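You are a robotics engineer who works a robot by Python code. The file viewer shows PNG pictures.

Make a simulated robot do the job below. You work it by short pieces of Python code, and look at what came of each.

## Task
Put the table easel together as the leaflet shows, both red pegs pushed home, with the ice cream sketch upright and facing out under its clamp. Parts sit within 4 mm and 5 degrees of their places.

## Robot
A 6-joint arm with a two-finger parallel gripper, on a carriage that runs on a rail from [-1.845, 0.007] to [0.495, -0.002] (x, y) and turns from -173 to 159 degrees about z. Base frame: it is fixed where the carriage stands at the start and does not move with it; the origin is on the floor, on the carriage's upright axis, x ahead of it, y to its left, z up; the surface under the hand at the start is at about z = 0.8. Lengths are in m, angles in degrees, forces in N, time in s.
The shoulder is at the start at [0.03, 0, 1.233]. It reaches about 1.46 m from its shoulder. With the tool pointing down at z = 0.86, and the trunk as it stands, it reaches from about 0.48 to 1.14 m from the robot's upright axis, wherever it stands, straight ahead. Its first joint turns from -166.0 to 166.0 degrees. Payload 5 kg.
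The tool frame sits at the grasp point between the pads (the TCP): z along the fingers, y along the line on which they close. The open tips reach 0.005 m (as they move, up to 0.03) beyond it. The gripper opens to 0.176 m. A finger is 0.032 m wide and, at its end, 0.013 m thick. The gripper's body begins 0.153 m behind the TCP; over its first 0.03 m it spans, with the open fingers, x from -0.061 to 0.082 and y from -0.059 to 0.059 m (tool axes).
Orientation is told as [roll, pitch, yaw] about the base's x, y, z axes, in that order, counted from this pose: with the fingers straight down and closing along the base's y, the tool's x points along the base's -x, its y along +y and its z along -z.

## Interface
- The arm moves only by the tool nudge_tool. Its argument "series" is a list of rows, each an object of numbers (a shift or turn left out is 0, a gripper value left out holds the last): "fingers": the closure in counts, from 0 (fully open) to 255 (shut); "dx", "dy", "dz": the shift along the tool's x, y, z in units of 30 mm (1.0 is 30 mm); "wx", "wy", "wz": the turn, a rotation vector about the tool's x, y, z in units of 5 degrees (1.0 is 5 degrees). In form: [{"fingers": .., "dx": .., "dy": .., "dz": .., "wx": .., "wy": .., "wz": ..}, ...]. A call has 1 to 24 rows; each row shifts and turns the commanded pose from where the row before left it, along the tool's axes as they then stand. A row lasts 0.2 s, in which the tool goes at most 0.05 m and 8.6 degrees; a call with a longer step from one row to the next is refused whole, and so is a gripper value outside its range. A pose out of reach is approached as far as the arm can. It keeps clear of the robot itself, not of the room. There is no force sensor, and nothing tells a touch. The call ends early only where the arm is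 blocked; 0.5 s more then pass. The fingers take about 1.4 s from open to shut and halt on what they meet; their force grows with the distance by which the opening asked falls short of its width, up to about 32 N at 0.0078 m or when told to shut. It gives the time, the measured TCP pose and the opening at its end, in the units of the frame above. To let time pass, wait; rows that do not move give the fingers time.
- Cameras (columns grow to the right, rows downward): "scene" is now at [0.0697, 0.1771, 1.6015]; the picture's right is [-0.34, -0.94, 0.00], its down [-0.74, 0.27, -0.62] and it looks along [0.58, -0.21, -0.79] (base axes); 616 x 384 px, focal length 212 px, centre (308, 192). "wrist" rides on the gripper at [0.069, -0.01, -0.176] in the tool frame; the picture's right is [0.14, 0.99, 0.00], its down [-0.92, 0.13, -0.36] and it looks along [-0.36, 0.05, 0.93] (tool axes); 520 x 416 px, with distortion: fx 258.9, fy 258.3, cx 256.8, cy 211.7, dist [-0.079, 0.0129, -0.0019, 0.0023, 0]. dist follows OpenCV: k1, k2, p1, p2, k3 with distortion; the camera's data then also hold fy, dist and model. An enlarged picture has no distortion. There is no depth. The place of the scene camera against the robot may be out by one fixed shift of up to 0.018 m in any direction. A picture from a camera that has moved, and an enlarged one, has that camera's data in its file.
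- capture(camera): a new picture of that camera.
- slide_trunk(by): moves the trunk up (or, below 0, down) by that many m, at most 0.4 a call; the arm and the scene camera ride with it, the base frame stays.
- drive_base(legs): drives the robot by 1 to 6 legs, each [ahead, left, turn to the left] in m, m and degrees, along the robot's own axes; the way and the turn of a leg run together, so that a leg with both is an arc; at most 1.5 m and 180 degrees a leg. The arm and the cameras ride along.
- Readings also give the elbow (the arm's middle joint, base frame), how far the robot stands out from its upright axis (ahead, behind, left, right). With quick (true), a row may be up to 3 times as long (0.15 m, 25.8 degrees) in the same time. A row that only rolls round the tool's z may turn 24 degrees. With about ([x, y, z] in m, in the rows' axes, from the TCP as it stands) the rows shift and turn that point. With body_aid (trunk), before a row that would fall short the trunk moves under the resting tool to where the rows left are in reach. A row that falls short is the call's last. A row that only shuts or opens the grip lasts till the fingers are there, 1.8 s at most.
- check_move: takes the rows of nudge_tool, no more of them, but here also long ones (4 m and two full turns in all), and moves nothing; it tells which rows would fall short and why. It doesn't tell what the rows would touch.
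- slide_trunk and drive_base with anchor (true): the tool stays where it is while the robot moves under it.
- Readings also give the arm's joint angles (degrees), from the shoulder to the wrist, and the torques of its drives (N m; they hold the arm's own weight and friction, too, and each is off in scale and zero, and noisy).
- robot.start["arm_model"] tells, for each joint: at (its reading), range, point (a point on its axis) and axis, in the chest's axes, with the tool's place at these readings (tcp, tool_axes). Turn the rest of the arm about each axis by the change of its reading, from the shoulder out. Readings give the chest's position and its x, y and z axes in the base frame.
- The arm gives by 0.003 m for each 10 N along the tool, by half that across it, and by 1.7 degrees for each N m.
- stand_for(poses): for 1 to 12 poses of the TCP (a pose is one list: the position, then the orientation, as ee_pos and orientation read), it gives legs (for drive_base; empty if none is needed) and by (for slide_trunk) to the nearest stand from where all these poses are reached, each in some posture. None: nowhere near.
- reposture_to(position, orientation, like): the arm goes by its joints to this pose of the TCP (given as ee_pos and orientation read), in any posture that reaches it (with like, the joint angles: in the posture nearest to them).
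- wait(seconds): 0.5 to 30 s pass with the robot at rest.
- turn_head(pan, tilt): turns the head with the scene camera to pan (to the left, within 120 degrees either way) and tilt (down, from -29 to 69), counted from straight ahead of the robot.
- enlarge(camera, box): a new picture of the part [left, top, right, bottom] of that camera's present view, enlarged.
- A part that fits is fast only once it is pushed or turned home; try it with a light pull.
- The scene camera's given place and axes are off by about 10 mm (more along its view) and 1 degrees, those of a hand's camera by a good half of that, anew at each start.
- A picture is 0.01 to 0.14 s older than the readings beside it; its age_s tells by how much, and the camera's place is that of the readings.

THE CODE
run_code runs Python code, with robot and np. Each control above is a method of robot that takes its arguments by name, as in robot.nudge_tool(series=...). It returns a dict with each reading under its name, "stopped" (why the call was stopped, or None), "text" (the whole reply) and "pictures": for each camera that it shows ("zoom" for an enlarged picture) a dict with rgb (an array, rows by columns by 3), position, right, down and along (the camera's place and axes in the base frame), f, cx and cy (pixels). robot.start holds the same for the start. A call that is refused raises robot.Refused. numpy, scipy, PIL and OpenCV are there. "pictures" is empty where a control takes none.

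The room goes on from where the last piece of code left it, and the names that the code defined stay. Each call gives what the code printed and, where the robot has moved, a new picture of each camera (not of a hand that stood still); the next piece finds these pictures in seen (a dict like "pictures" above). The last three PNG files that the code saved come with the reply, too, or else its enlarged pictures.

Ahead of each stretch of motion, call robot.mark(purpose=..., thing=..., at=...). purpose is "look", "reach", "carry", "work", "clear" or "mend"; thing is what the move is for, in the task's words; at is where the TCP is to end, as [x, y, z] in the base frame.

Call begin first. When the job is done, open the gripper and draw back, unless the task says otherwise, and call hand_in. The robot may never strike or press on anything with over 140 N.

Request:
begin()

```text
The code runs in /workdir/runs/start0.
time_s: 0.0
ee_pos: [0.8409, 0.0315, 1.1518]
orientation: [0.0, 0.0, 0.0]
grip_width: 0.1757
joint angles: [-2.3, 35.3, 0.0, 92.5, 0.0, 52.3, 2.3]
joint torques: [-2.36, -83.24, -3.08, -20.55, 0.49, 0.57, 0.08]
elbow: [0.4412, 0.0147, 1.7348]
trunk travel left (down, up): [-0.2, 0.15]
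robot x, y, heading: [0.0035, 0.0, 0.1]
stands out: [0.902, 2.076, 0.346, 0.247]
chest position: [0.0003, 0.0001, 1.2338]
chest axes: [[1.0, 0.0, 0.0], [0.0, 1.0, 0.0], [0.0, 0.0, 1.0]]
head pan, tilt: [-20.1, 51.9]
at 0 s; pictures: scene, wrist
```

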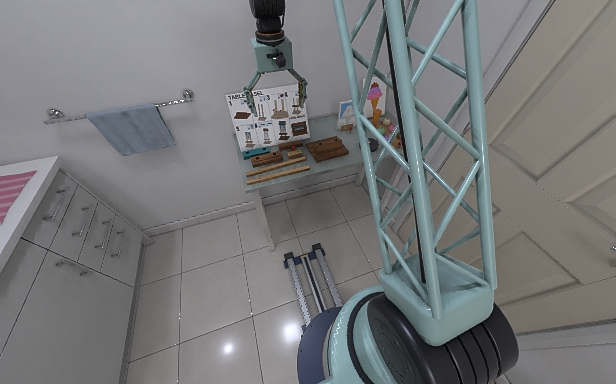

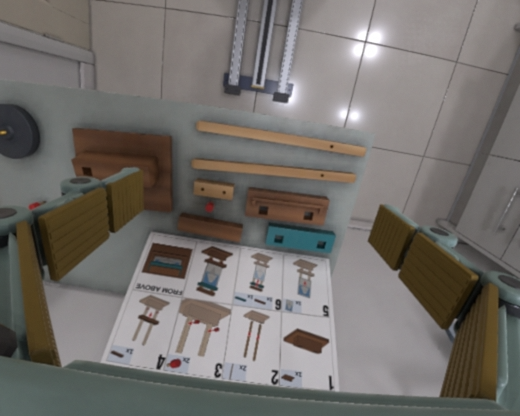

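```python
print(robot.start.keys())
print(robot.start['text'])
print(robot.start['arm_model'])
from PIL import Image
def save(p,name,scale=1,rot=0):
    im=Image.fromarray(np.asarray(p['rgb']).astype('uint8'))
    if rot: im=im.rotate(rot,expand=True)
    if scale!=1: im=im.resize((int(im.width*scale),int(im.height*scale)),Image.LANCZOS)
    im.save(name)
r=robot.enlarge(camera='wrist',box=[100,225,345,400]); z=r['pictures']['zoom']; print(z['rgb'].shape,{k:v for k,v in z.items() if k!='rgb'})
save(z,'a.png',rot=180)
r=robot.enlarge(camera='scene',box=[215,75,325,160]); z=r['pictures']['zoom']; print(z['rgb'].shape)
save(z,'b.png')
r=robot.enlarge(camera='scene',box=[230,70,420,200]); z=r['pictures']['zoom']; print(z['rgb'].shape)
save(z,'c.png')
```

```text
dict_keys(['stopped', 'text', 'time_s', 'ee_pos', 'orientation', 'grip_width', 'joint angles', 'joint torques', 'elbow', 'trunk travel left (down, up)', 'robot x, y, heading', 'stands out', 'chest position', 'chest axes', 'head pan, tilt', 'pictures', 'arm_model'])
time_s: 0.0
ee_pos: [0.8409, 0.0315, 1.1518]
orientation: [0.0, 0.0, 0.0]
grip_width: 0.1757
joint angles: [-2.3, 35.3, 0.0, 92.5, 0.0, 52.3, 2.3]
joint torques: [-2.36, -83.24, -3.08, -20.55, 0.49, 0.57, 0.08]
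elbow: [0.4412, 0.0147, 1.7348]
trunk travel left (down, up): [-0.2, 0.15]
robot x, y, heading: [0.0035, 0.0, 0.1]
stands out: [0.902, 2.076, 0.346, 0.247]
chest position: [0.0003, 0.0001, 1.2338]
chest axes: [[1.0, 0.0, 0.0], [0.0, 1.0, 0.0], [0.0, 0.0, 1.0]]
head pan, tilt: [-20.1, 51.9]
{'at': [-2.26, 35.25, 0.0, 92.48, 0.0, 52.27, 2.26], 'range': [[-164.0, 164.0], [-84.0, 118.0], [0.0, 0.0], [2.0, 147.0], [-164.0, 164.0], [-115.0, 115.0], [-172.0, 172.0]], 'point': [[0.03, 0.0, -0.178], [0.03, 0.0, 0.0], [0.1424, 0.0044, 0.1591], [0.4414, 0.0163, 0.5045], [0.5879, 0.0221, 0.448], [0.8407, 0.032, 0.2522], [0.8407, 0.032, 0.1822]], 'axis': [[0.0, 0.0, -1.0], [-0.0395, 0.9992, 0.0], [0.0, 0.0, 0.0], [-0.0395, 0.9992, 0.0], [0.7903, 0.0312, -0.6119], [-0.0395, 0.9992, 0.0], [0.0001, 0.0, -1.0]], 'slides': [False, False, False, False, False, False, False], 'tcp': [0.8407, 0.032, -0.0808], 'tool_axes': [[-1.0, 0.0, -0.0001], [0.0, 1.0, 0.0], [0.0001, 0.0, -1.0]]}
(417, 520, 3) {'position': array([0.7712, 0.0237, 1.3292]), 'right': array([-0.138 ,  0.9904,  0.001 ]), 'down': array([0.9232, 0.1283, 0.3622]), 'along': array([ 0.3585,  0.0509, -0.9321]), 'f': 512.1, 'cx': 336.7, 'cy': -7.1, 'age_s': 0.102}
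(384, 616, 3)
(384, 616, 3)
at 0 s; pictures: a.png, b.png, c.png
```

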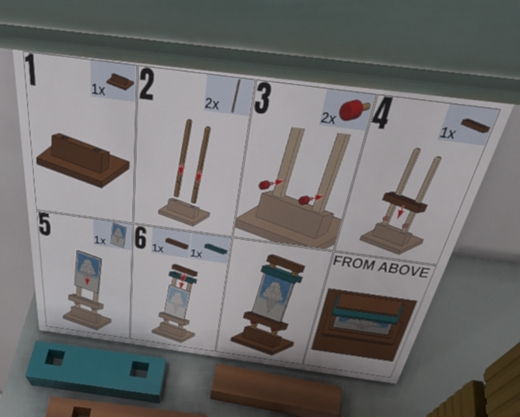

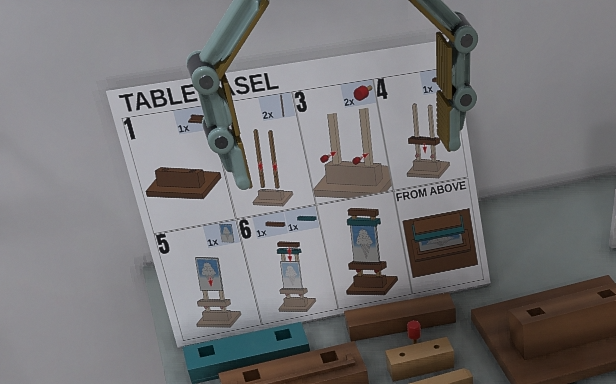

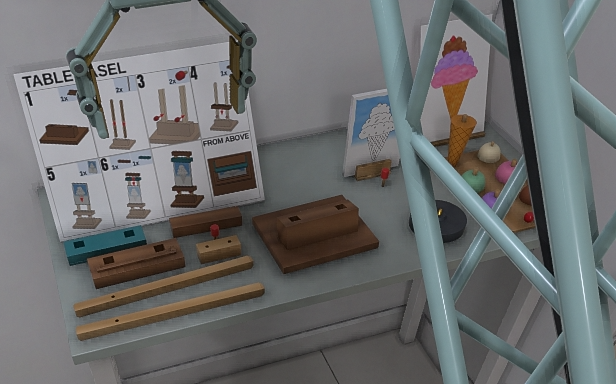

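```python
def zoom(cam,box,name,rot=0,scale=1.6):
    r=robot.enlarge(camera=cam,box=box); z=r['pictures']['zoom']; save(z,name,scale,rot); return z
z=zoom('scene',[232,88,272,122],'a.png')
z=zoom('scene',[265,85,310,118],'b.png')
z=zoom('scene',[236,113,310,152],'c.png')
```

```text
at 0 s; pictures: a.png, b.png, c.png
```

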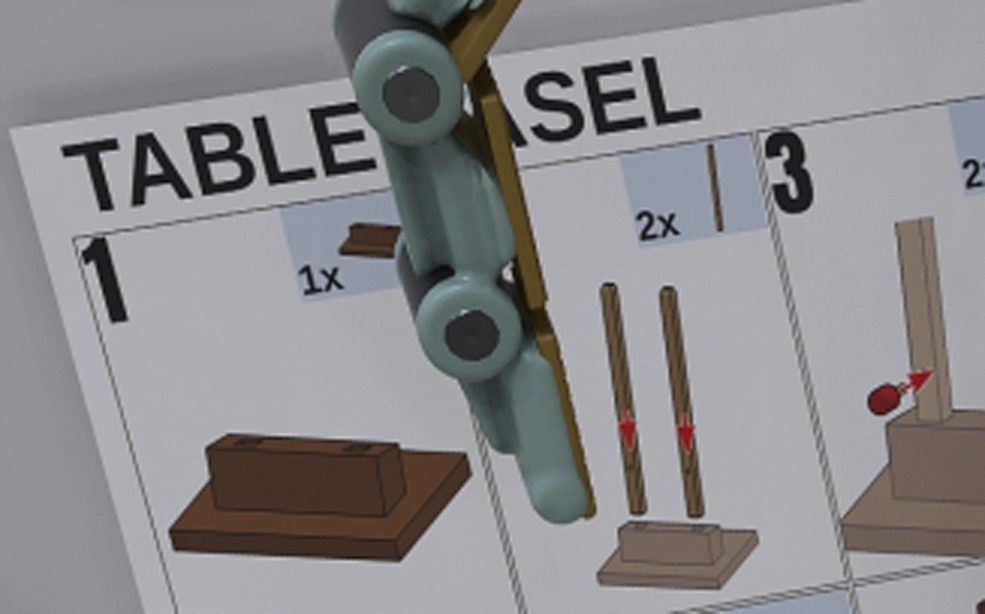

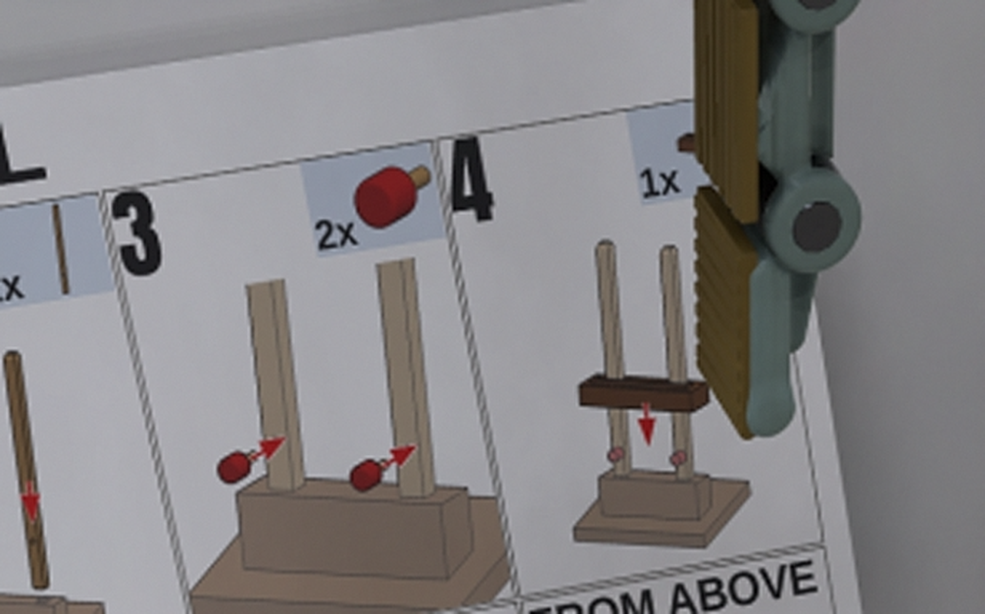

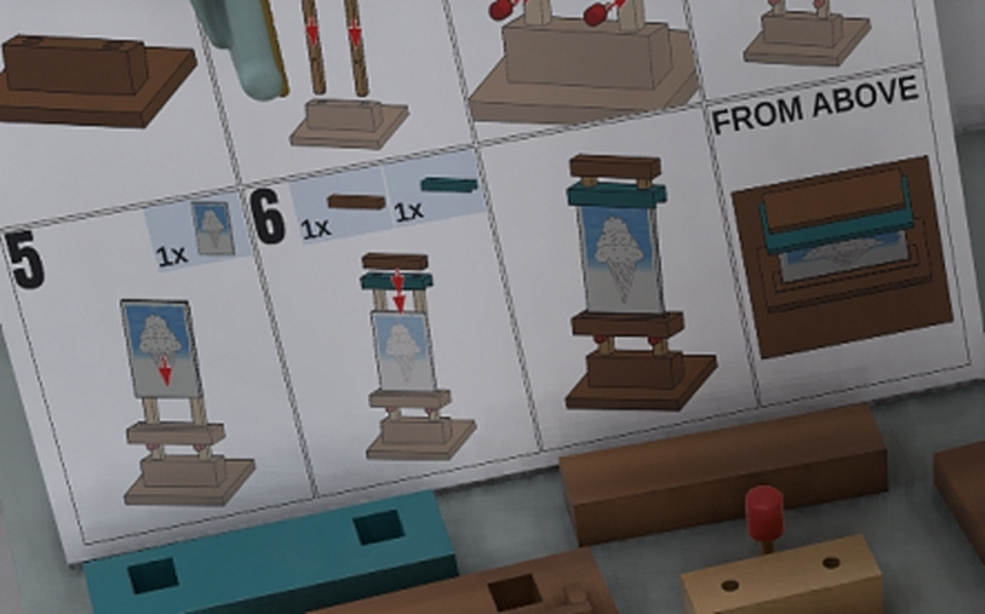

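```python
z=zoom('wrist',[105,285,235,389],'a.png',180)
z=zoom('wrist',[130,230,240,318],'b.png',180)
z=zoom('wrist',[225,240,340,332],'c.png',180)
```

```text
at 0 s; pictures: a.png, b.png, c.png
```

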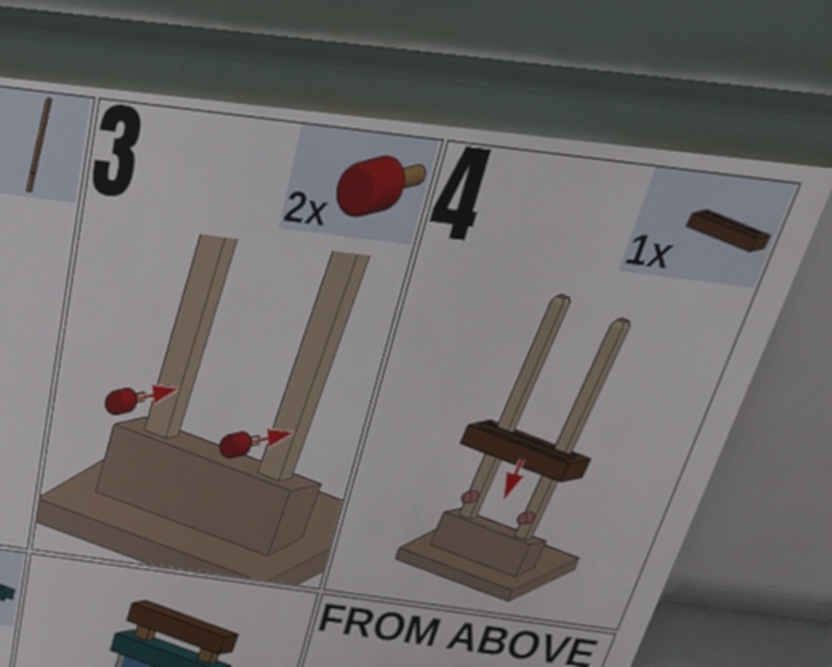

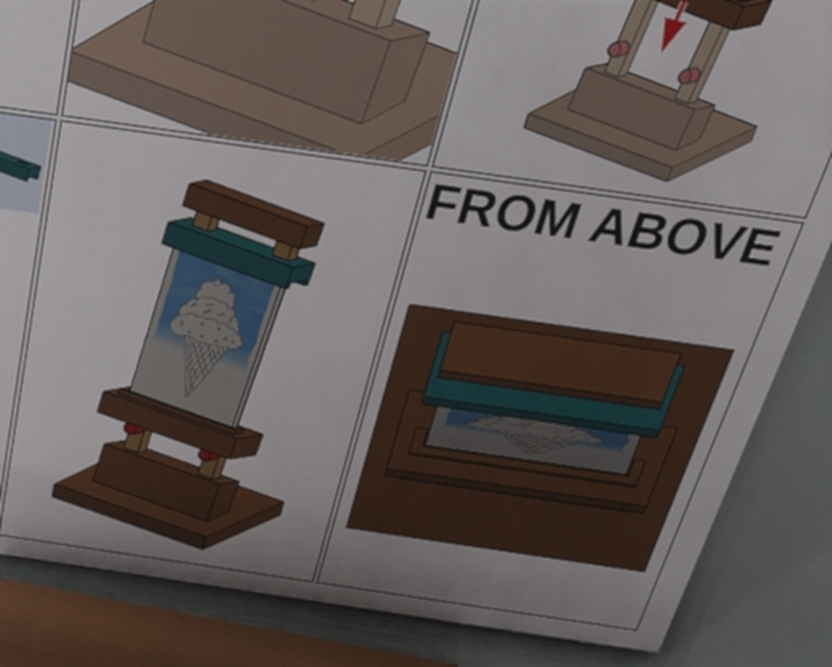

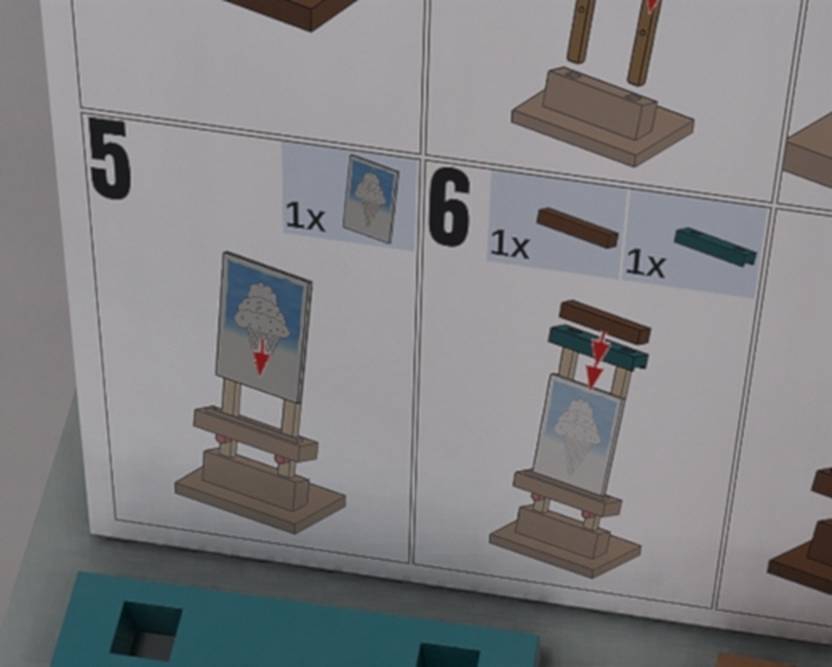

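```python
z=zoom('wrist',[170,100,380,268],'a.png',180,2)
z=zoom('wrist',[0,90,190,242],'b.png',180,2)
z=zoom('scene',[330,78,410,150],'c.png',0,2)
```

```text
at 0 s; pictures: a.png, b.png, c.png
```

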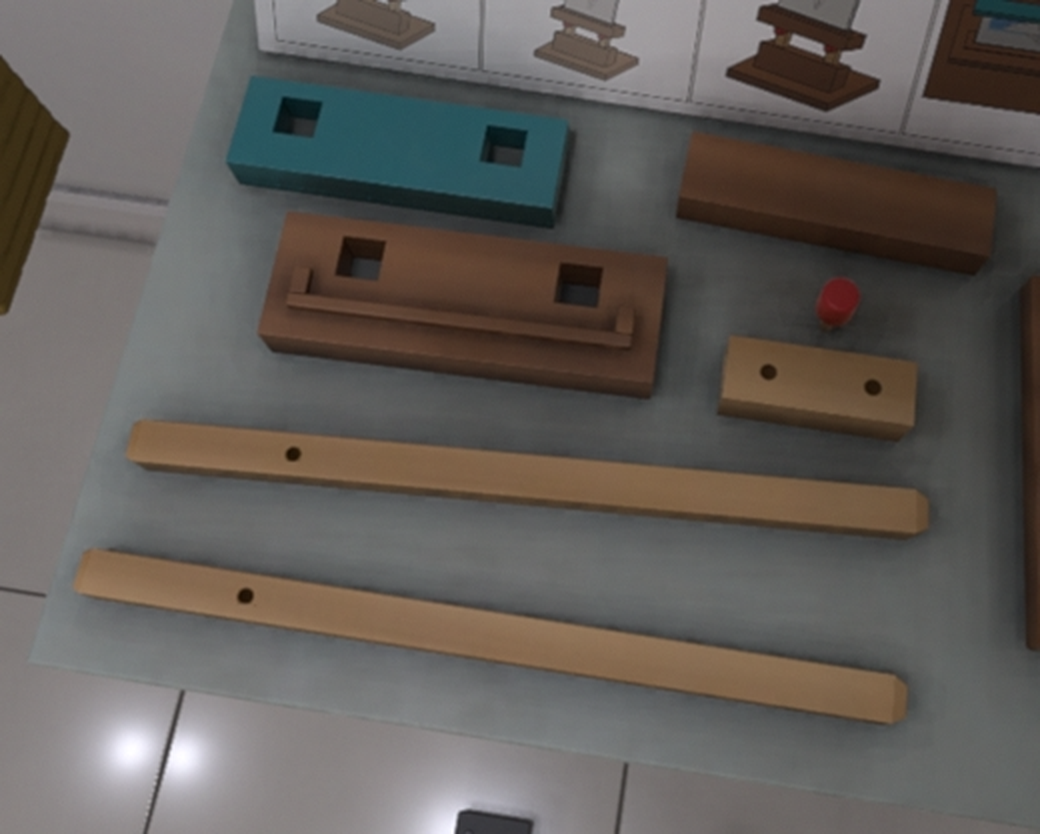

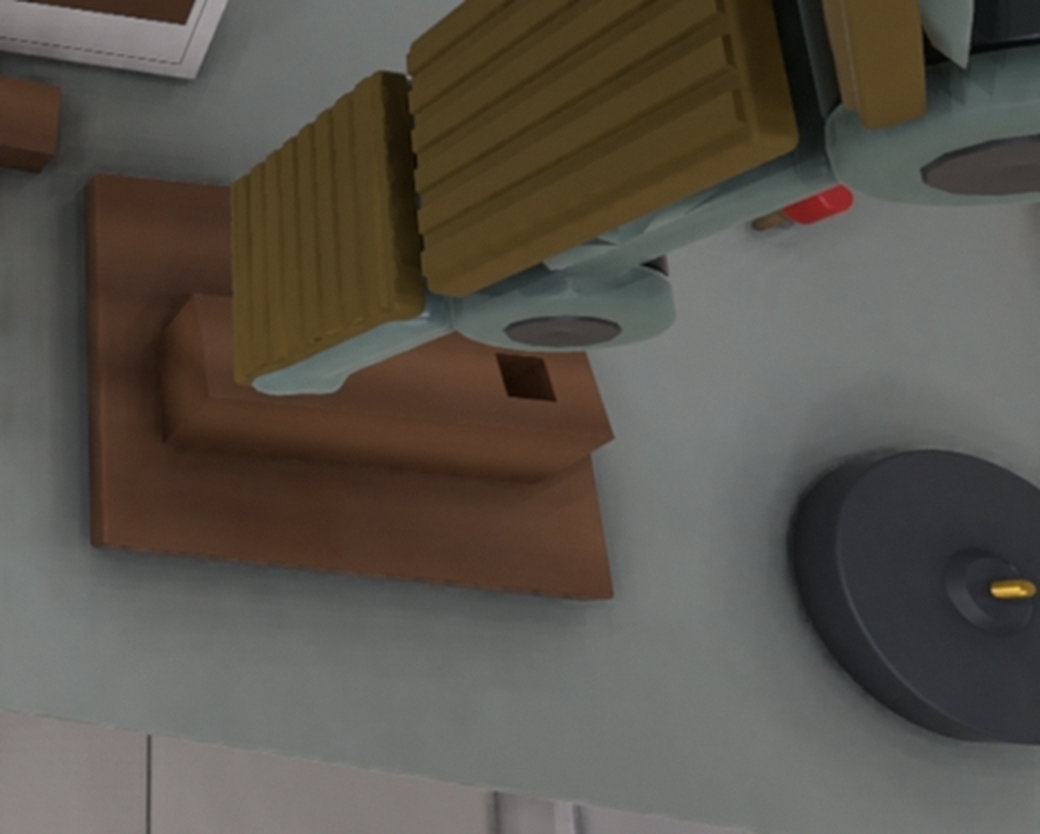

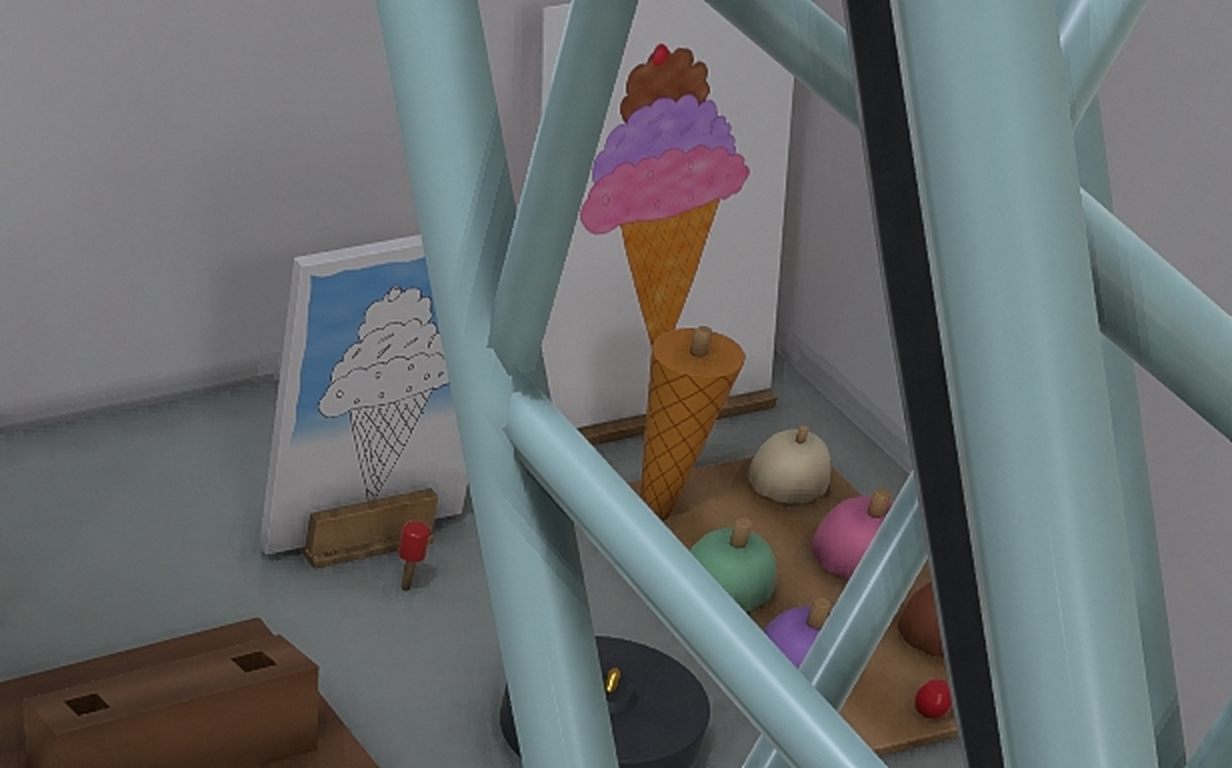

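```python
import cv2, pickle, os
from PIL import ImageDraw
from scipy.spatial.transform import Rotation as Rot
from scipy.optimize import least_squares
np.set_printoptions(precision=4,suppress=True,linewidth=160)
R0=np.diag([-1.,1,-1])
def ori2R(o): return Rot.from_euler('xyz',o,degrees=True).as_matrix()@R0
def R2ori(R): return Rot.from_matrix(R@R0.T).as_euler('xyz',degrees=True)
state=dict(robot.start)
def pose(r=None):
    r=r or state
    return np.array(r['ee_pos'],float),ori2R(r['orientation'])
for c,p in robot.start['pictures'].items(): print(c,{k:v for k,v in p.items() if k!='rgb'})
Z={}
def zz(name,cam,box,show=None,scale=2,rot=0):
    r=robot.enlarge(camera=cam,box=[int(round(b)) for b in box]); z=r['pictures']['zoom']
    z=dict(z); z['cam']=cam; z['tp'],z['tR']=pose(); Z[name]=z
    if show: save(z,show,scale,rot)
    return z
print(r.keys())
z=zz('s0a','scene',[238,135,318,190],'a.png')
z=zz('s0b','scene',[295,125,365,170],'b.png')
print({k:v for k,v in z.items() if k!='rgb'})
z=zz('w0a','wrist',[170,100,380,268],'c.png')
```

```text
scene {'position': array([0.0697, 0.1771, 1.6015]), 'right': array([-0.3439, -0.939 ,  0.    ]), 'down': array([-0.7392,  0.2707, -0.6167]), 'along': array([ 0.5791, -0.2121, -0.7872]), 'f': 211.7, 'cx': 308.0, 'cy': 192.0, 'age_s': 0.112}
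wrist {'position': array([0.7712, 0.0237, 1.3292]), 'right': array([-0.138 ,  0.9904,  0.001 ]), 'down': array([0.9232, 0.1283, 0.3622]), 'along': array([ 0.3585,  0.0509, -0.9321]), 'f': 258.9, 'cx': 256.8, 'cy': 211.7, 'fy': 258.3, 'dist': array([-0.079 ,  0.0129, -0.0019,  0.0023,  0.    ]), 'model': 'radial', 'age_s': 0.102}
dict_keys(['stopped', 'text', '2.95 times; it has an f, cx and cy of its own', 'pictures'])
{'position': array([0.0697, 0.1771, 1.6015]), 'right': array([-0.3439, -0.939 ,  0.    ]), 'down': array([-0.7392,  0.2707, -0.6167]), 'along': array([ 0.5791, -0.2121, -0.7872]), 'f': 1806.5, 'cx': 120.3, 'cy': 571.7, 'age_s': 0.112, 'cam': 'scene', 'tp': array([0.8409, 0.0315, 1.1518]), 'tR': array([[-1.,  0.,  0.],
       [ 0.,  1.,  0.],
       [ 0.,  0., -1.]])}
at 0 s; pictures: a.png, b.png, c.png
```

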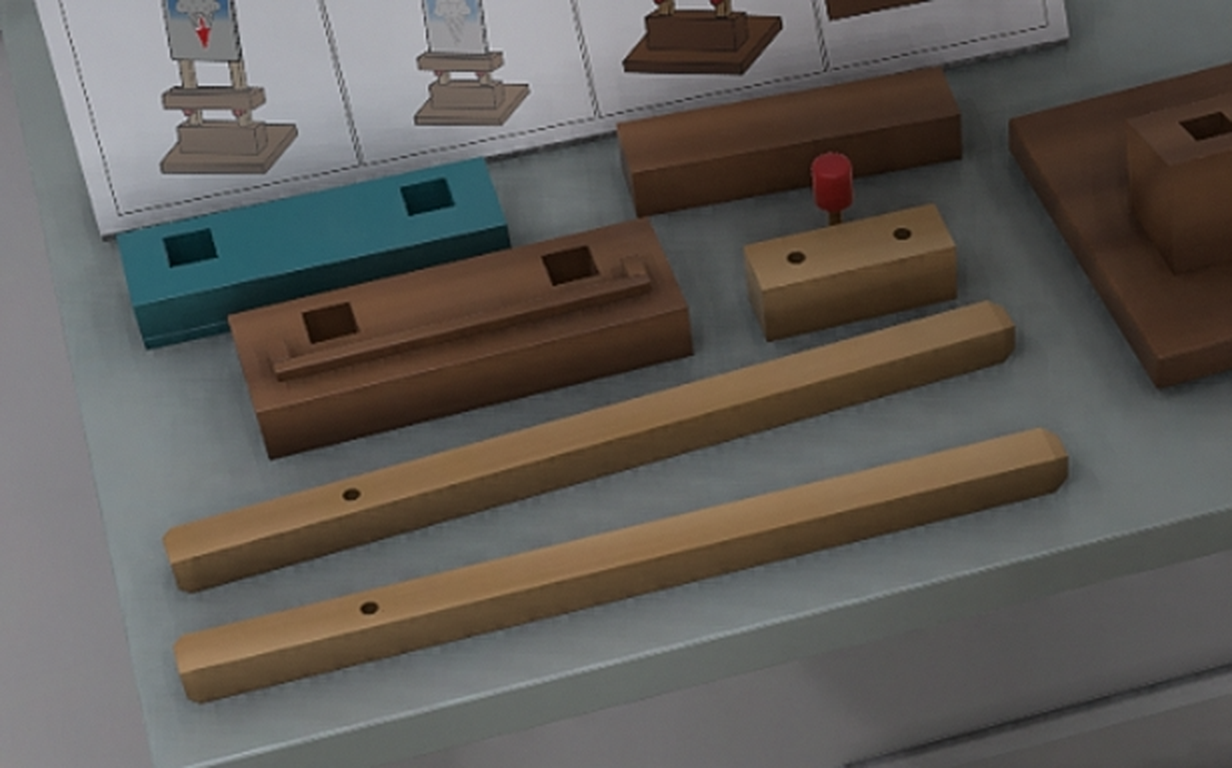

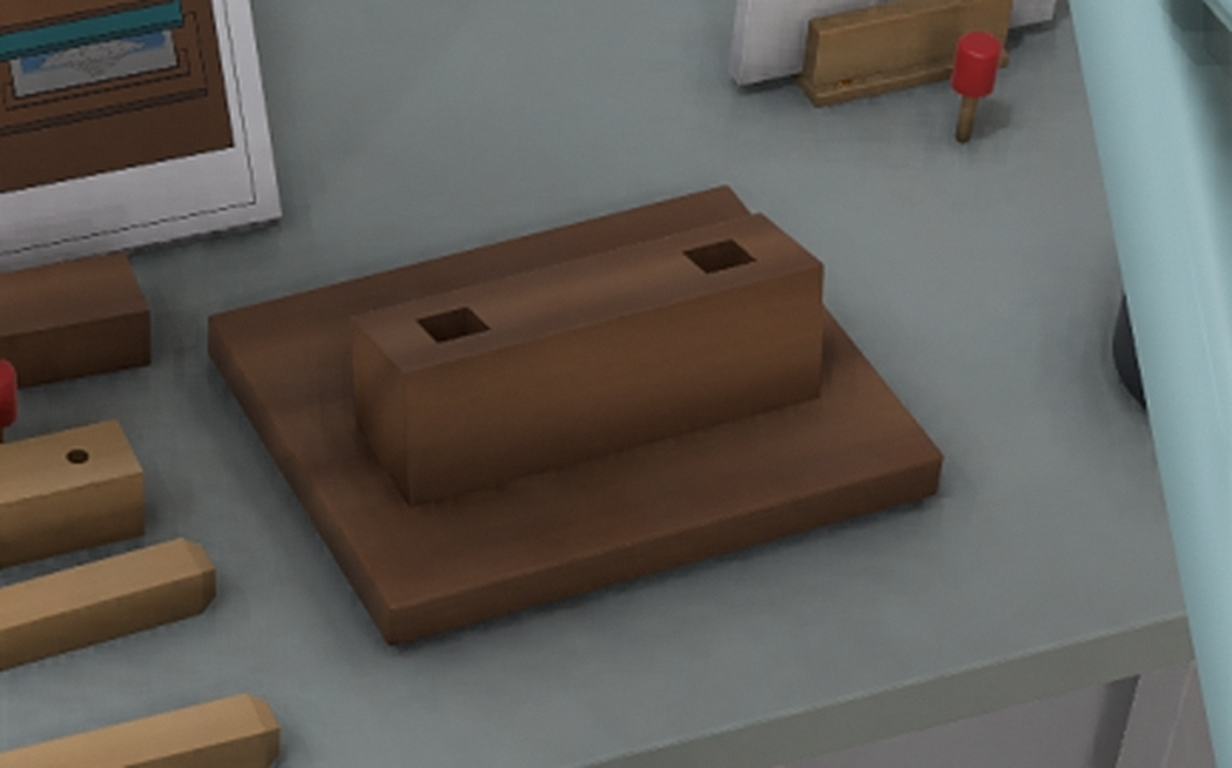

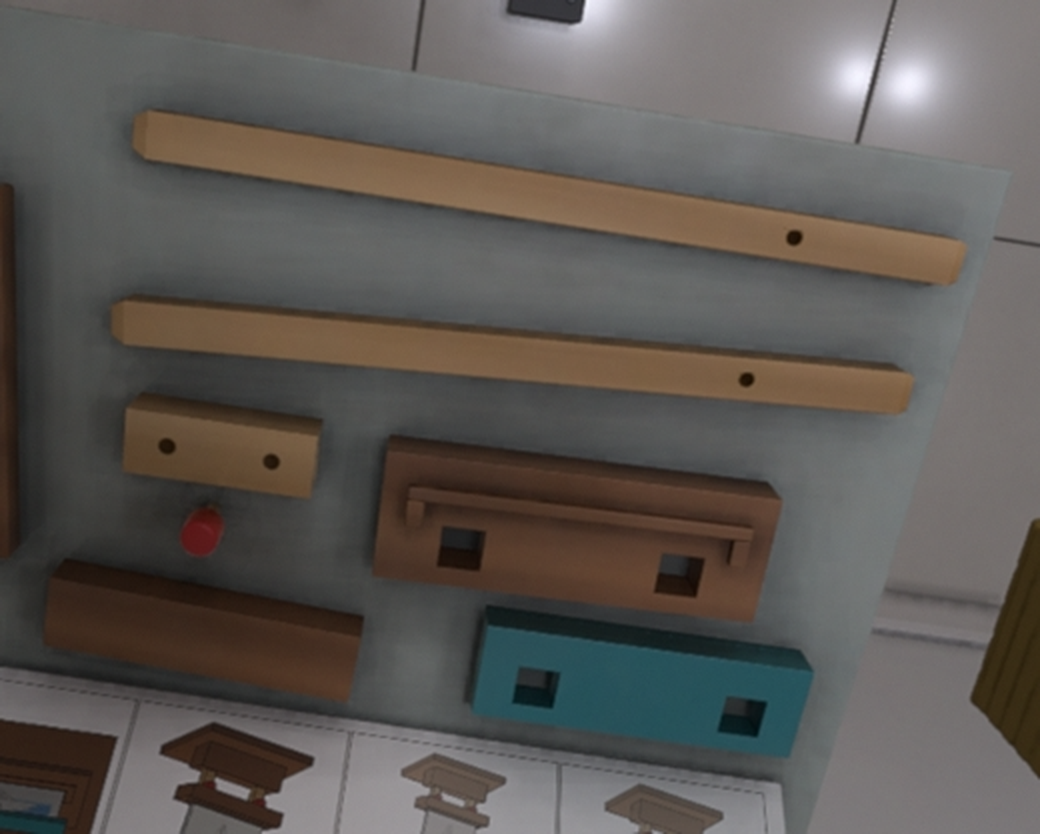

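```python
def ray(n,uv,s=2):
    z=Z[n]; u,v=uv[0]/s,uv[1]/s
    d=z['along']+z['right']*(u-z['cx'])/z['f']+z['down']*(v-z['cy'])/z['f']
    return np.array(z['position']),d/np.linalg.norm(d)
def tri(rays):
    A=np.zeros((3,3));b=np.zeros(3)
    for o,d in rays:
        M=np.eye(3)-np.outer(d,d);A+=M;b+=M@o
    p=np.linalg.solve(A,b)
    return p,max(np.linalg.norm(np.cross(p-o,d)) for o,d in rays)
def onz(n,uv,h,s=2):
    o,d=ray(n,uv,s); return o+d*(h-o[2])/d[2]
pairs={'h1':((369,608),(794,237)),'h2':((351,494),(746,379)),'bl':((796,257),(271,461)),'br':((902,234),(167,446)),
'shelf_fl':((256,412),(781,498)),'shelf_bl':((229,316),(753,620)),'shelf_fr':((688,308),(387,452)),'shelf_br':((649,218),(374,575)),'shelf_fl_bot':((270,459),(769,483)),
'teal_fl':((135,304),(812,670)),'teal_bl':((118,235),(789,756)),'teal_fr':((506,224),(483,624)),'teal_br':((484,159),(473,712)),
'top_fl':((631,169),(360,636)),'top_bl':((618,124),(351,699)),'top_fr':((960,113),(50,581)),'top_br':((942,68),(45,643)),
'peg1':((831,163),(200,538)),'table_c':((158,765),(1010,172))}
P={}
for k,(a,b) in pairs.items():
    P[k],e=tri([ray('s0a',a),ray('w0a',b)]); print(k,P[k],round(e,4))
z=zz('w0b','wrist',[0,90,190,242],'a.png')
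z=zz('s0c','scene',[330,90,400,140],'b.png')
```

```text
h1 [0.8089 0.1668 0.8217] 0.0093
h2 [0.8672 0.1611 0.8211] 0.0095
bl [ 0.9323 -0.0298  0.8185] 0.0087
br [ 0.9336 -0.0745  0.8147] 0.0082
shelf_fl [0.9128 0.1851 0.8298] 0.0093
shelf_bl [0.9679 0.1854 0.8309] 0.0101
shelf_fr [0.921  0.0182 0.8178] 0.0093
shelf_br [0.977  0.019  0.8183] 0.01
shelf_fl_bot [0.9137 0.1859 0.8048] 0.0102
teal_fl [0.9879 0.2173 0.8305] 0.0098
teal_bl [1.0309 0.2172 0.8305] 0.0104
teal_fr [0.9933 0.0717 0.8188] 0.0086
teal_br [1.0361 0.0722 0.8194] 0.0106
top_fl [1.0071 0.0172 0.8191] 0.0092
top_bl [1.0393 0.0156 0.8174] 0.0106
top_fr [ 1.0095 -0.1255  0.8024] 0.008
top_br [ 1.0418 -0.1279  0.8011] 0.0087
peg1 [ 0.967  -0.0558  0.8303] 0.0088
table_c [0.7734 0.2493 0.8109] 0.0088
at 0 s; pictures: a.png, b.png
```

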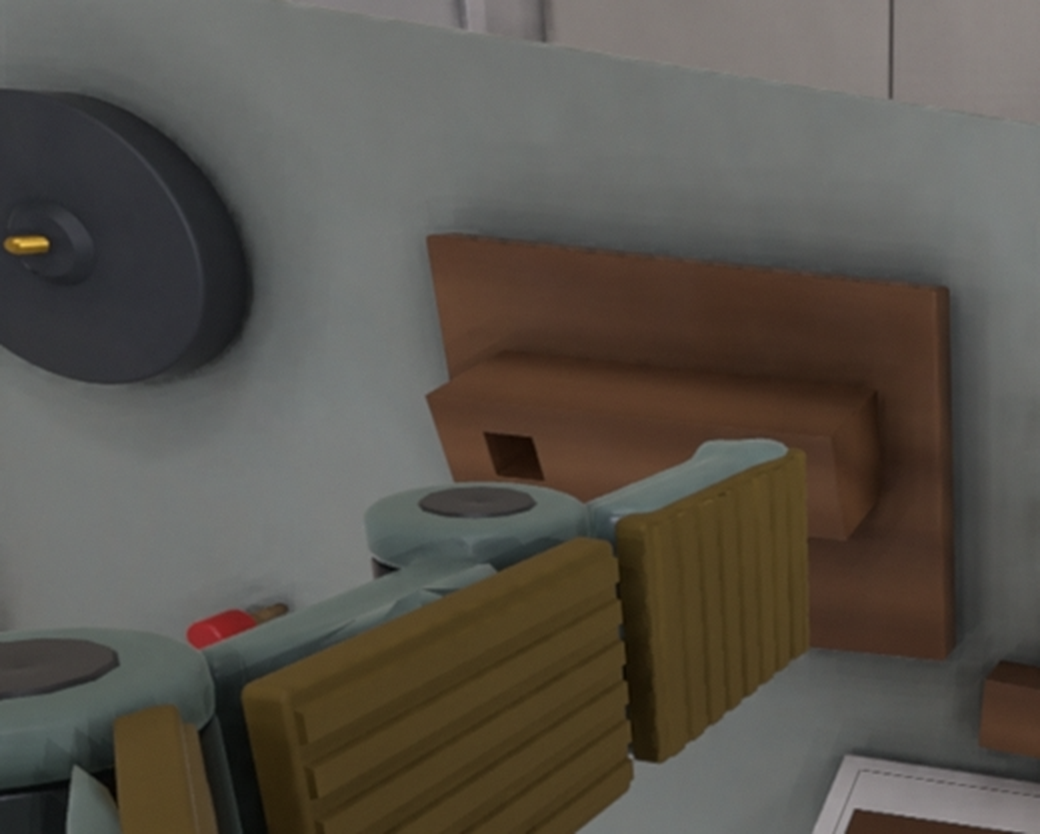

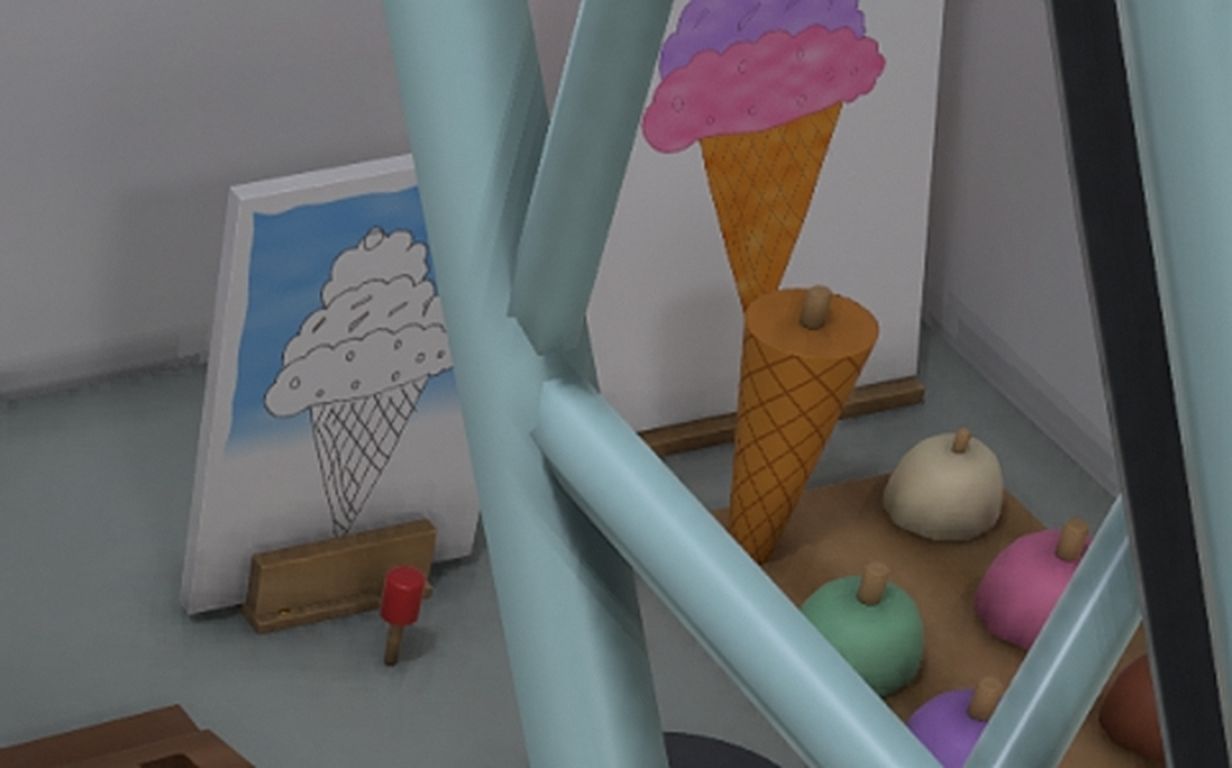

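```python
for k,(a,b) in pairs.items():
    print(k,onz('s0a',a,0.825),onz('w0a',b,0.825))
for n in Z: print(n,Z[n]['f'],Z[n]['cx'],Z[n]['cy'],Z[n]['rgb'].shape)
print(r['text'])
```

```text
h1 [0.8001 0.1587 0.825 ] [0.812 0.175 0.825]
h2 [0.8569 0.153  0.825 ] [0.8703 0.1693 0.825 ]
bl [ 0.9232 -0.0364  0.825 ] [ 0.9322 -0.0208  0.825 ]
br [ 0.9217 -0.0794  0.825 ] [ 0.9317 -0.0645  0.825 ]
shelf_fl [0.9106 0.1773 0.825 ] [0.9186 0.1958 0.825 ]
shelf_bl [0.9658 0.1771 0.825 ] [0.9759 0.1972 0.825 ]
shelf_fr [0.9098 0.0111 0.825 ] [0.9216 0.0271 0.825 ]
shelf_br [0.9649 0.0112 0.825 ] [0.9776 0.0285 0.825 ]
shelf_fl_bot [0.8846 0.1772 0.825 ] [0.9128 0.1892 0.825 ]
teal_fl [0.9849 0.2097 0.825 ] [0.9963 0.2291 0.825 ]
teal_bl [1.0269 0.2093 0.825 ] [1.0409 0.2296 0.825 ]
teal_fr [0.9809 0.065  0.825 ] [0.9942 0.0792 0.825 ]
teal_br [1.0221 0.0639 0.825 ] [1.0383 0.0814 0.825 ]
top_fl [0.9959 0.0101 0.825 ] [1.0075 0.0259 0.825 ]
top_bl [1.0246 0.0077 0.825 ] [1.0393 0.0256 0.825 ]
top_fr [ 0.9834 -0.125   0.825 ] [ 0.9999 -0.1113  0.825 ]
top_br [ 1.0132 -0.1275  0.825 ] [ 1.0302 -0.1126  0.825 ]
peg1 [ 0.9718 -0.0662  0.825 ] [ 0.9709 -0.0479  0.825 ]
table_c [0.7548 0.2404 0.825 ] [0.7765 0.2519 0.825 ]
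s0a 1478.0 517.5 398.0 (384, 616, 3)
s0b 1806.5 120.3 571.7 (384, 616, 3)
w0a 624.2 214.8 277.6 (417, 520, 3)
w0b 623.0 682.2 328.5 (417, 520, 3)
s0c 1625.8 -129.8 783.4 (384, 616, 3)
2.95 times; it has an f, cx and cy of its own
at 0 s; pictures: none, as the robot has not moved
```

```python
for k,(a,b) in {'pl_fl':((390,610),(938,286)),'pl_fr':((943,456),(427,237)),'pl_bl':((209,318),(945,659)),'bk_tfl':((402,370),(833,436)),'bk_tbl':((351,317),(845,540)),'bk_tfr':((823,264),(427,398)),'bk_bfl':((412,503),(878,392)),'bk_bfr':((820,398),(502,352)),'so_r_fr':((756,258),(484,431)),'so_r_fl':((705,273),(533,436)),'peg2':((978,45),(204,635)),'peg2b':((962,140),(284,608))}.items():
    p,e=tri([ray('s0b',a),ray('w0b',b)]);print(k,p,round(e,4))
print('scene only')
for k,uv,h in [('pl_fl_b',(393,645),.8),('pl_fr_b',(938,493),.8),('pl_fl',(390,610),.818),('pl_fr',(943,456),.818),('pl_bl',(209,318),.818),('pl_br',(728,185),.818),('peg2b',(962,140),.8),('sk_bl',(740,86),.8),('sk_br',(1054,20),.8),('hold_l',(816,106),.8)]:
    print(k,onz('s0b',uv,h))
for uv in [(134,133),(965,262),(146,111),(143,160),(112,321),(913,392),(126,299),(124,345)]: print(uv,onz('w0a',uv,0.825))
am=robot.start['arm_model']
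JI=[0,1,3,4,5,6]
def fk(q,chest=np.array([0,0,1.2338])):
    R=np.eye(3);t=np.zeros(3);pts=[]
    for i in JI:
        p=np.array(am['point'][i]);a=np.array(am['axis'][i]);a=a/np.linalg.norm(a)
        pts.append(R@p+t+chest)
        Ri=Rot.from_rotvec(a*np.radians(q[i]-am['at'][i])).as_matrix()
        t=R@(p-Ri@p)+t;R=R@Ri
    return R@np.array(am['tcp'])+t+chest,R@np.array(am['tool_axes']).T,pts
def ik(p,R,q0,chest=np.array([0,0,1.2338])):
    def f(x):
        q=np.zeros(7);q[JI]=x;pp,RR,_=fk(q,chest)
        return np.r_[(pp-p)*100,Rot.from_matrix(RR@R.T).as_rotvec()*30]
    s=least_squares(f,np.array(q0,float)[JI]);q=np.zeros(7);q[JI]=s.x
    return q,np.linalg.norm(s.fun)
print(fk(state['joint angles'])[:2])
```

```text
pl_fl [ 0.8361 -0.1467  0.8088] 0.0069
pl_fr [ 0.8474 -0.3509  0.8009] 0.0043
pl_bl [ 1.0026 -0.1452  0.7978] 0.0077
bk_tfl [ 0.8923 -0.1718  0.8532] 0.0068
bk_tbl [ 0.9383 -0.173   0.839 ] 0.0065
bk_tfr [ 0.9018 -0.3274  0.8454] 0.0042
bk_bfl [ 0.8831 -0.1726  0.8052] 0.0075
bk_bfr [ 0.8902 -0.3272  0.7986] 0.0041
so_r_fr [ 0.9118 -0.3074  0.8456] 0.0046
so_r_fl [ 0.9112 -0.2888  0.8452] 0.0046
peg2 [ 1.03   -0.4578  0.8147] 0.0022
peg2b [ 1.0332 -0.46    0.7701] 0.003
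scene only
pl_fl_b [ 0.8306 -0.1529  0.8   ]
pl_fr_b [ 0.8352 -0.3469  0.8   ]
pl_fl [ 0.8283 -0.1503  0.818 ]
pl_fr [ 0.8333 -0.3447  0.818 ]
pl_bl [ 0.9801 -0.145   0.818 ]
pl_br [ 0.9853 -0.3387  0.818 ]
peg2b [ 1.0011 -0.4407  0.8   ]
sk_bl [ 1.0577 -0.3792  0.8   ]
sk_br [ 1.0544 -0.5062  0.8   ]
hold_l [ 1.0373 -0.4001  0.8   ]
(134, 133) [ 0.8089 -0.0848  0.825 ]
(965, 262) [0.8121 0.2446 0.825 ]
(146, 111) [ 0.8004 -0.0807  0.825 ]
(143, 160) [ 0.8184 -0.0808  0.825 ]
(112, 321) [ 0.8823 -0.0898  0.825 ]
(913, 392) [0.8662 0.2388 0.825 ]
(126, 299) [ 0.8727 -0.0846  0.825 ]
(124, 345) [ 0.8914 -0.0845  0.825 ]
(array([0.8402, 0.0325, 1.1522]), array([[-1.    , -0.    , -0.0016],
       [ 0.    ,  1.    , -0.0001],
       [ 0.0016, -0.0001, -1.    ]]))
at 0 s; pictures: none, as the robot has not moved
```

```python
import time
V={}
def camR(z): return np.array([z['right'],z['down'],z['along']]).T
def orth(R):
    u,s,vt=np.linalg.svd(R);return u@vt
w=robot.start['pictures']['wrist']
tp,tR=pose()
HE_R0=tR.T@orth(camR(w)); HE_t0=tR.T@(w['position']-tp)
print(HE_R0,HE_t0)
FM=1100.;MW,MH=2500,2000;MCX,MCY=1240.,1020.
def snap(name,n=4,region=(0,0,520,416)):
    acc=np.zeros((MH,MW,3),np.float32);wt=np.zeros((MH,MW),np.float32)
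    x0,y0,x1,y1=region
    for i in range(n):
        for j in range(n):
            b=[x0+(x1-x0)*i/n-3,y0+(y1-y0)*j/n-2.4,x0+(x1-x0)*(i+1)/n+3,y0+(y1-y0)*(j+1)/n+2.4]
            b=[int(round(max(b[0],0))),int(round(max(b[1],0))),int(round(min(b[2],520))),int(round(min(b[3],416)))]
            z=robot.enlarge(camera='wrist',box=b)['pictures']['zoom']
            s=FM/z['f']
            M=np.array([[s,0,MCX-0.5+s*(0.5-z['cx'])],[0,s,MCY-0.5+s*(0.5-z['cy'])]])
            h,w_=z['rgb'].shape[:2]
            m=np.minimum(np.minimum(np.arange(h),h-1-np.arange(h))[:,None],np.minimum(np.arange(w_),w_-1-np.arange(w_))[None,:]).clip(0,12).astype(np.float32)
            mm=cv2.warpAffine(m,M,(MW,MH))
            acc+=cv2.warpAffine(z['rgb'].astype(np.float32),M,(MW,MH),flags=cv2.INTER_CUBIC,borderMode=cv2.BORDER_REPLICATE)*mm[...,None];wt+=mm
    img=(acc/np.maximum(wt,1e-6)[...,None]).clip(0,255).astype('uint8')
    Rc=orth(camR(z));tR=Rc@HE_R0.T;tp=np.array(z['position'])-tR@HE_t0
    V[name]=dict(img=img,tp=tp,tR=tR,cam='wrist',f=FM,cx=MCX,cy=MCY,ee=np.array(state['ee_pos']),ori=np.array(state['orientation']),grip=state['grip_width'])
    return V[name]
def show(name,fn='a.png',box=None,W=1250,pts=None,segs=None,gain=1.0,grid=True):
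    img=V[name]['img'];H_,W_=img.shape[:2]
    box=box or (0,0,W_,H_);box=[int(round(b)) for b in box]
    s=W/(box[2]-box[0])
    im=Image.fromarray((img.astype(np.float32)*gain).clip(0,255).astype('uint8')).crop(box).resize((W,int(round((box[3]-box[1])*s))),Image.BICUBIC)
    d=ImageDraw.Draw(im);T=lambda p:((p[0]-box[0])*s-0.5,(p[1]-box[1])*s-0.5)
    for p in (pts if pts is not None else []):
        x,y=T(p);d.line([x-5,y,x+5,y],fill=(0,255,0));d.line([x,y-5,x,y+5],fill=(0,255,0))
    for a,b in (segs if segs is not None else []): d.line([*T(a),*T(b)],fill=(255,255,0))
    im.save(fn);print(fn,name,'box',box,'scale',round(s,4))
t0=time.time();v=snap('v0');print(time.time()-t0,v['tp'],v['tR']);show('v0')
```

```text
[[ 0.138  -0.9232 -0.3586]
 [ 0.9904  0.1283  0.0509]
 [-0.001  -0.3622  0.9321]] [ 0.0697 -0.0078 -0.1774]
18.440846920013428 [0.8409 0.0315 1.1518] [[-1. -0. -0.]
 [ 0.  1. -0.]
 [-0.  0. -1.]]
a.png v0 box [0, 0, 2500, 2000] scale 0.5
at 0 s; pictures: a.png
```

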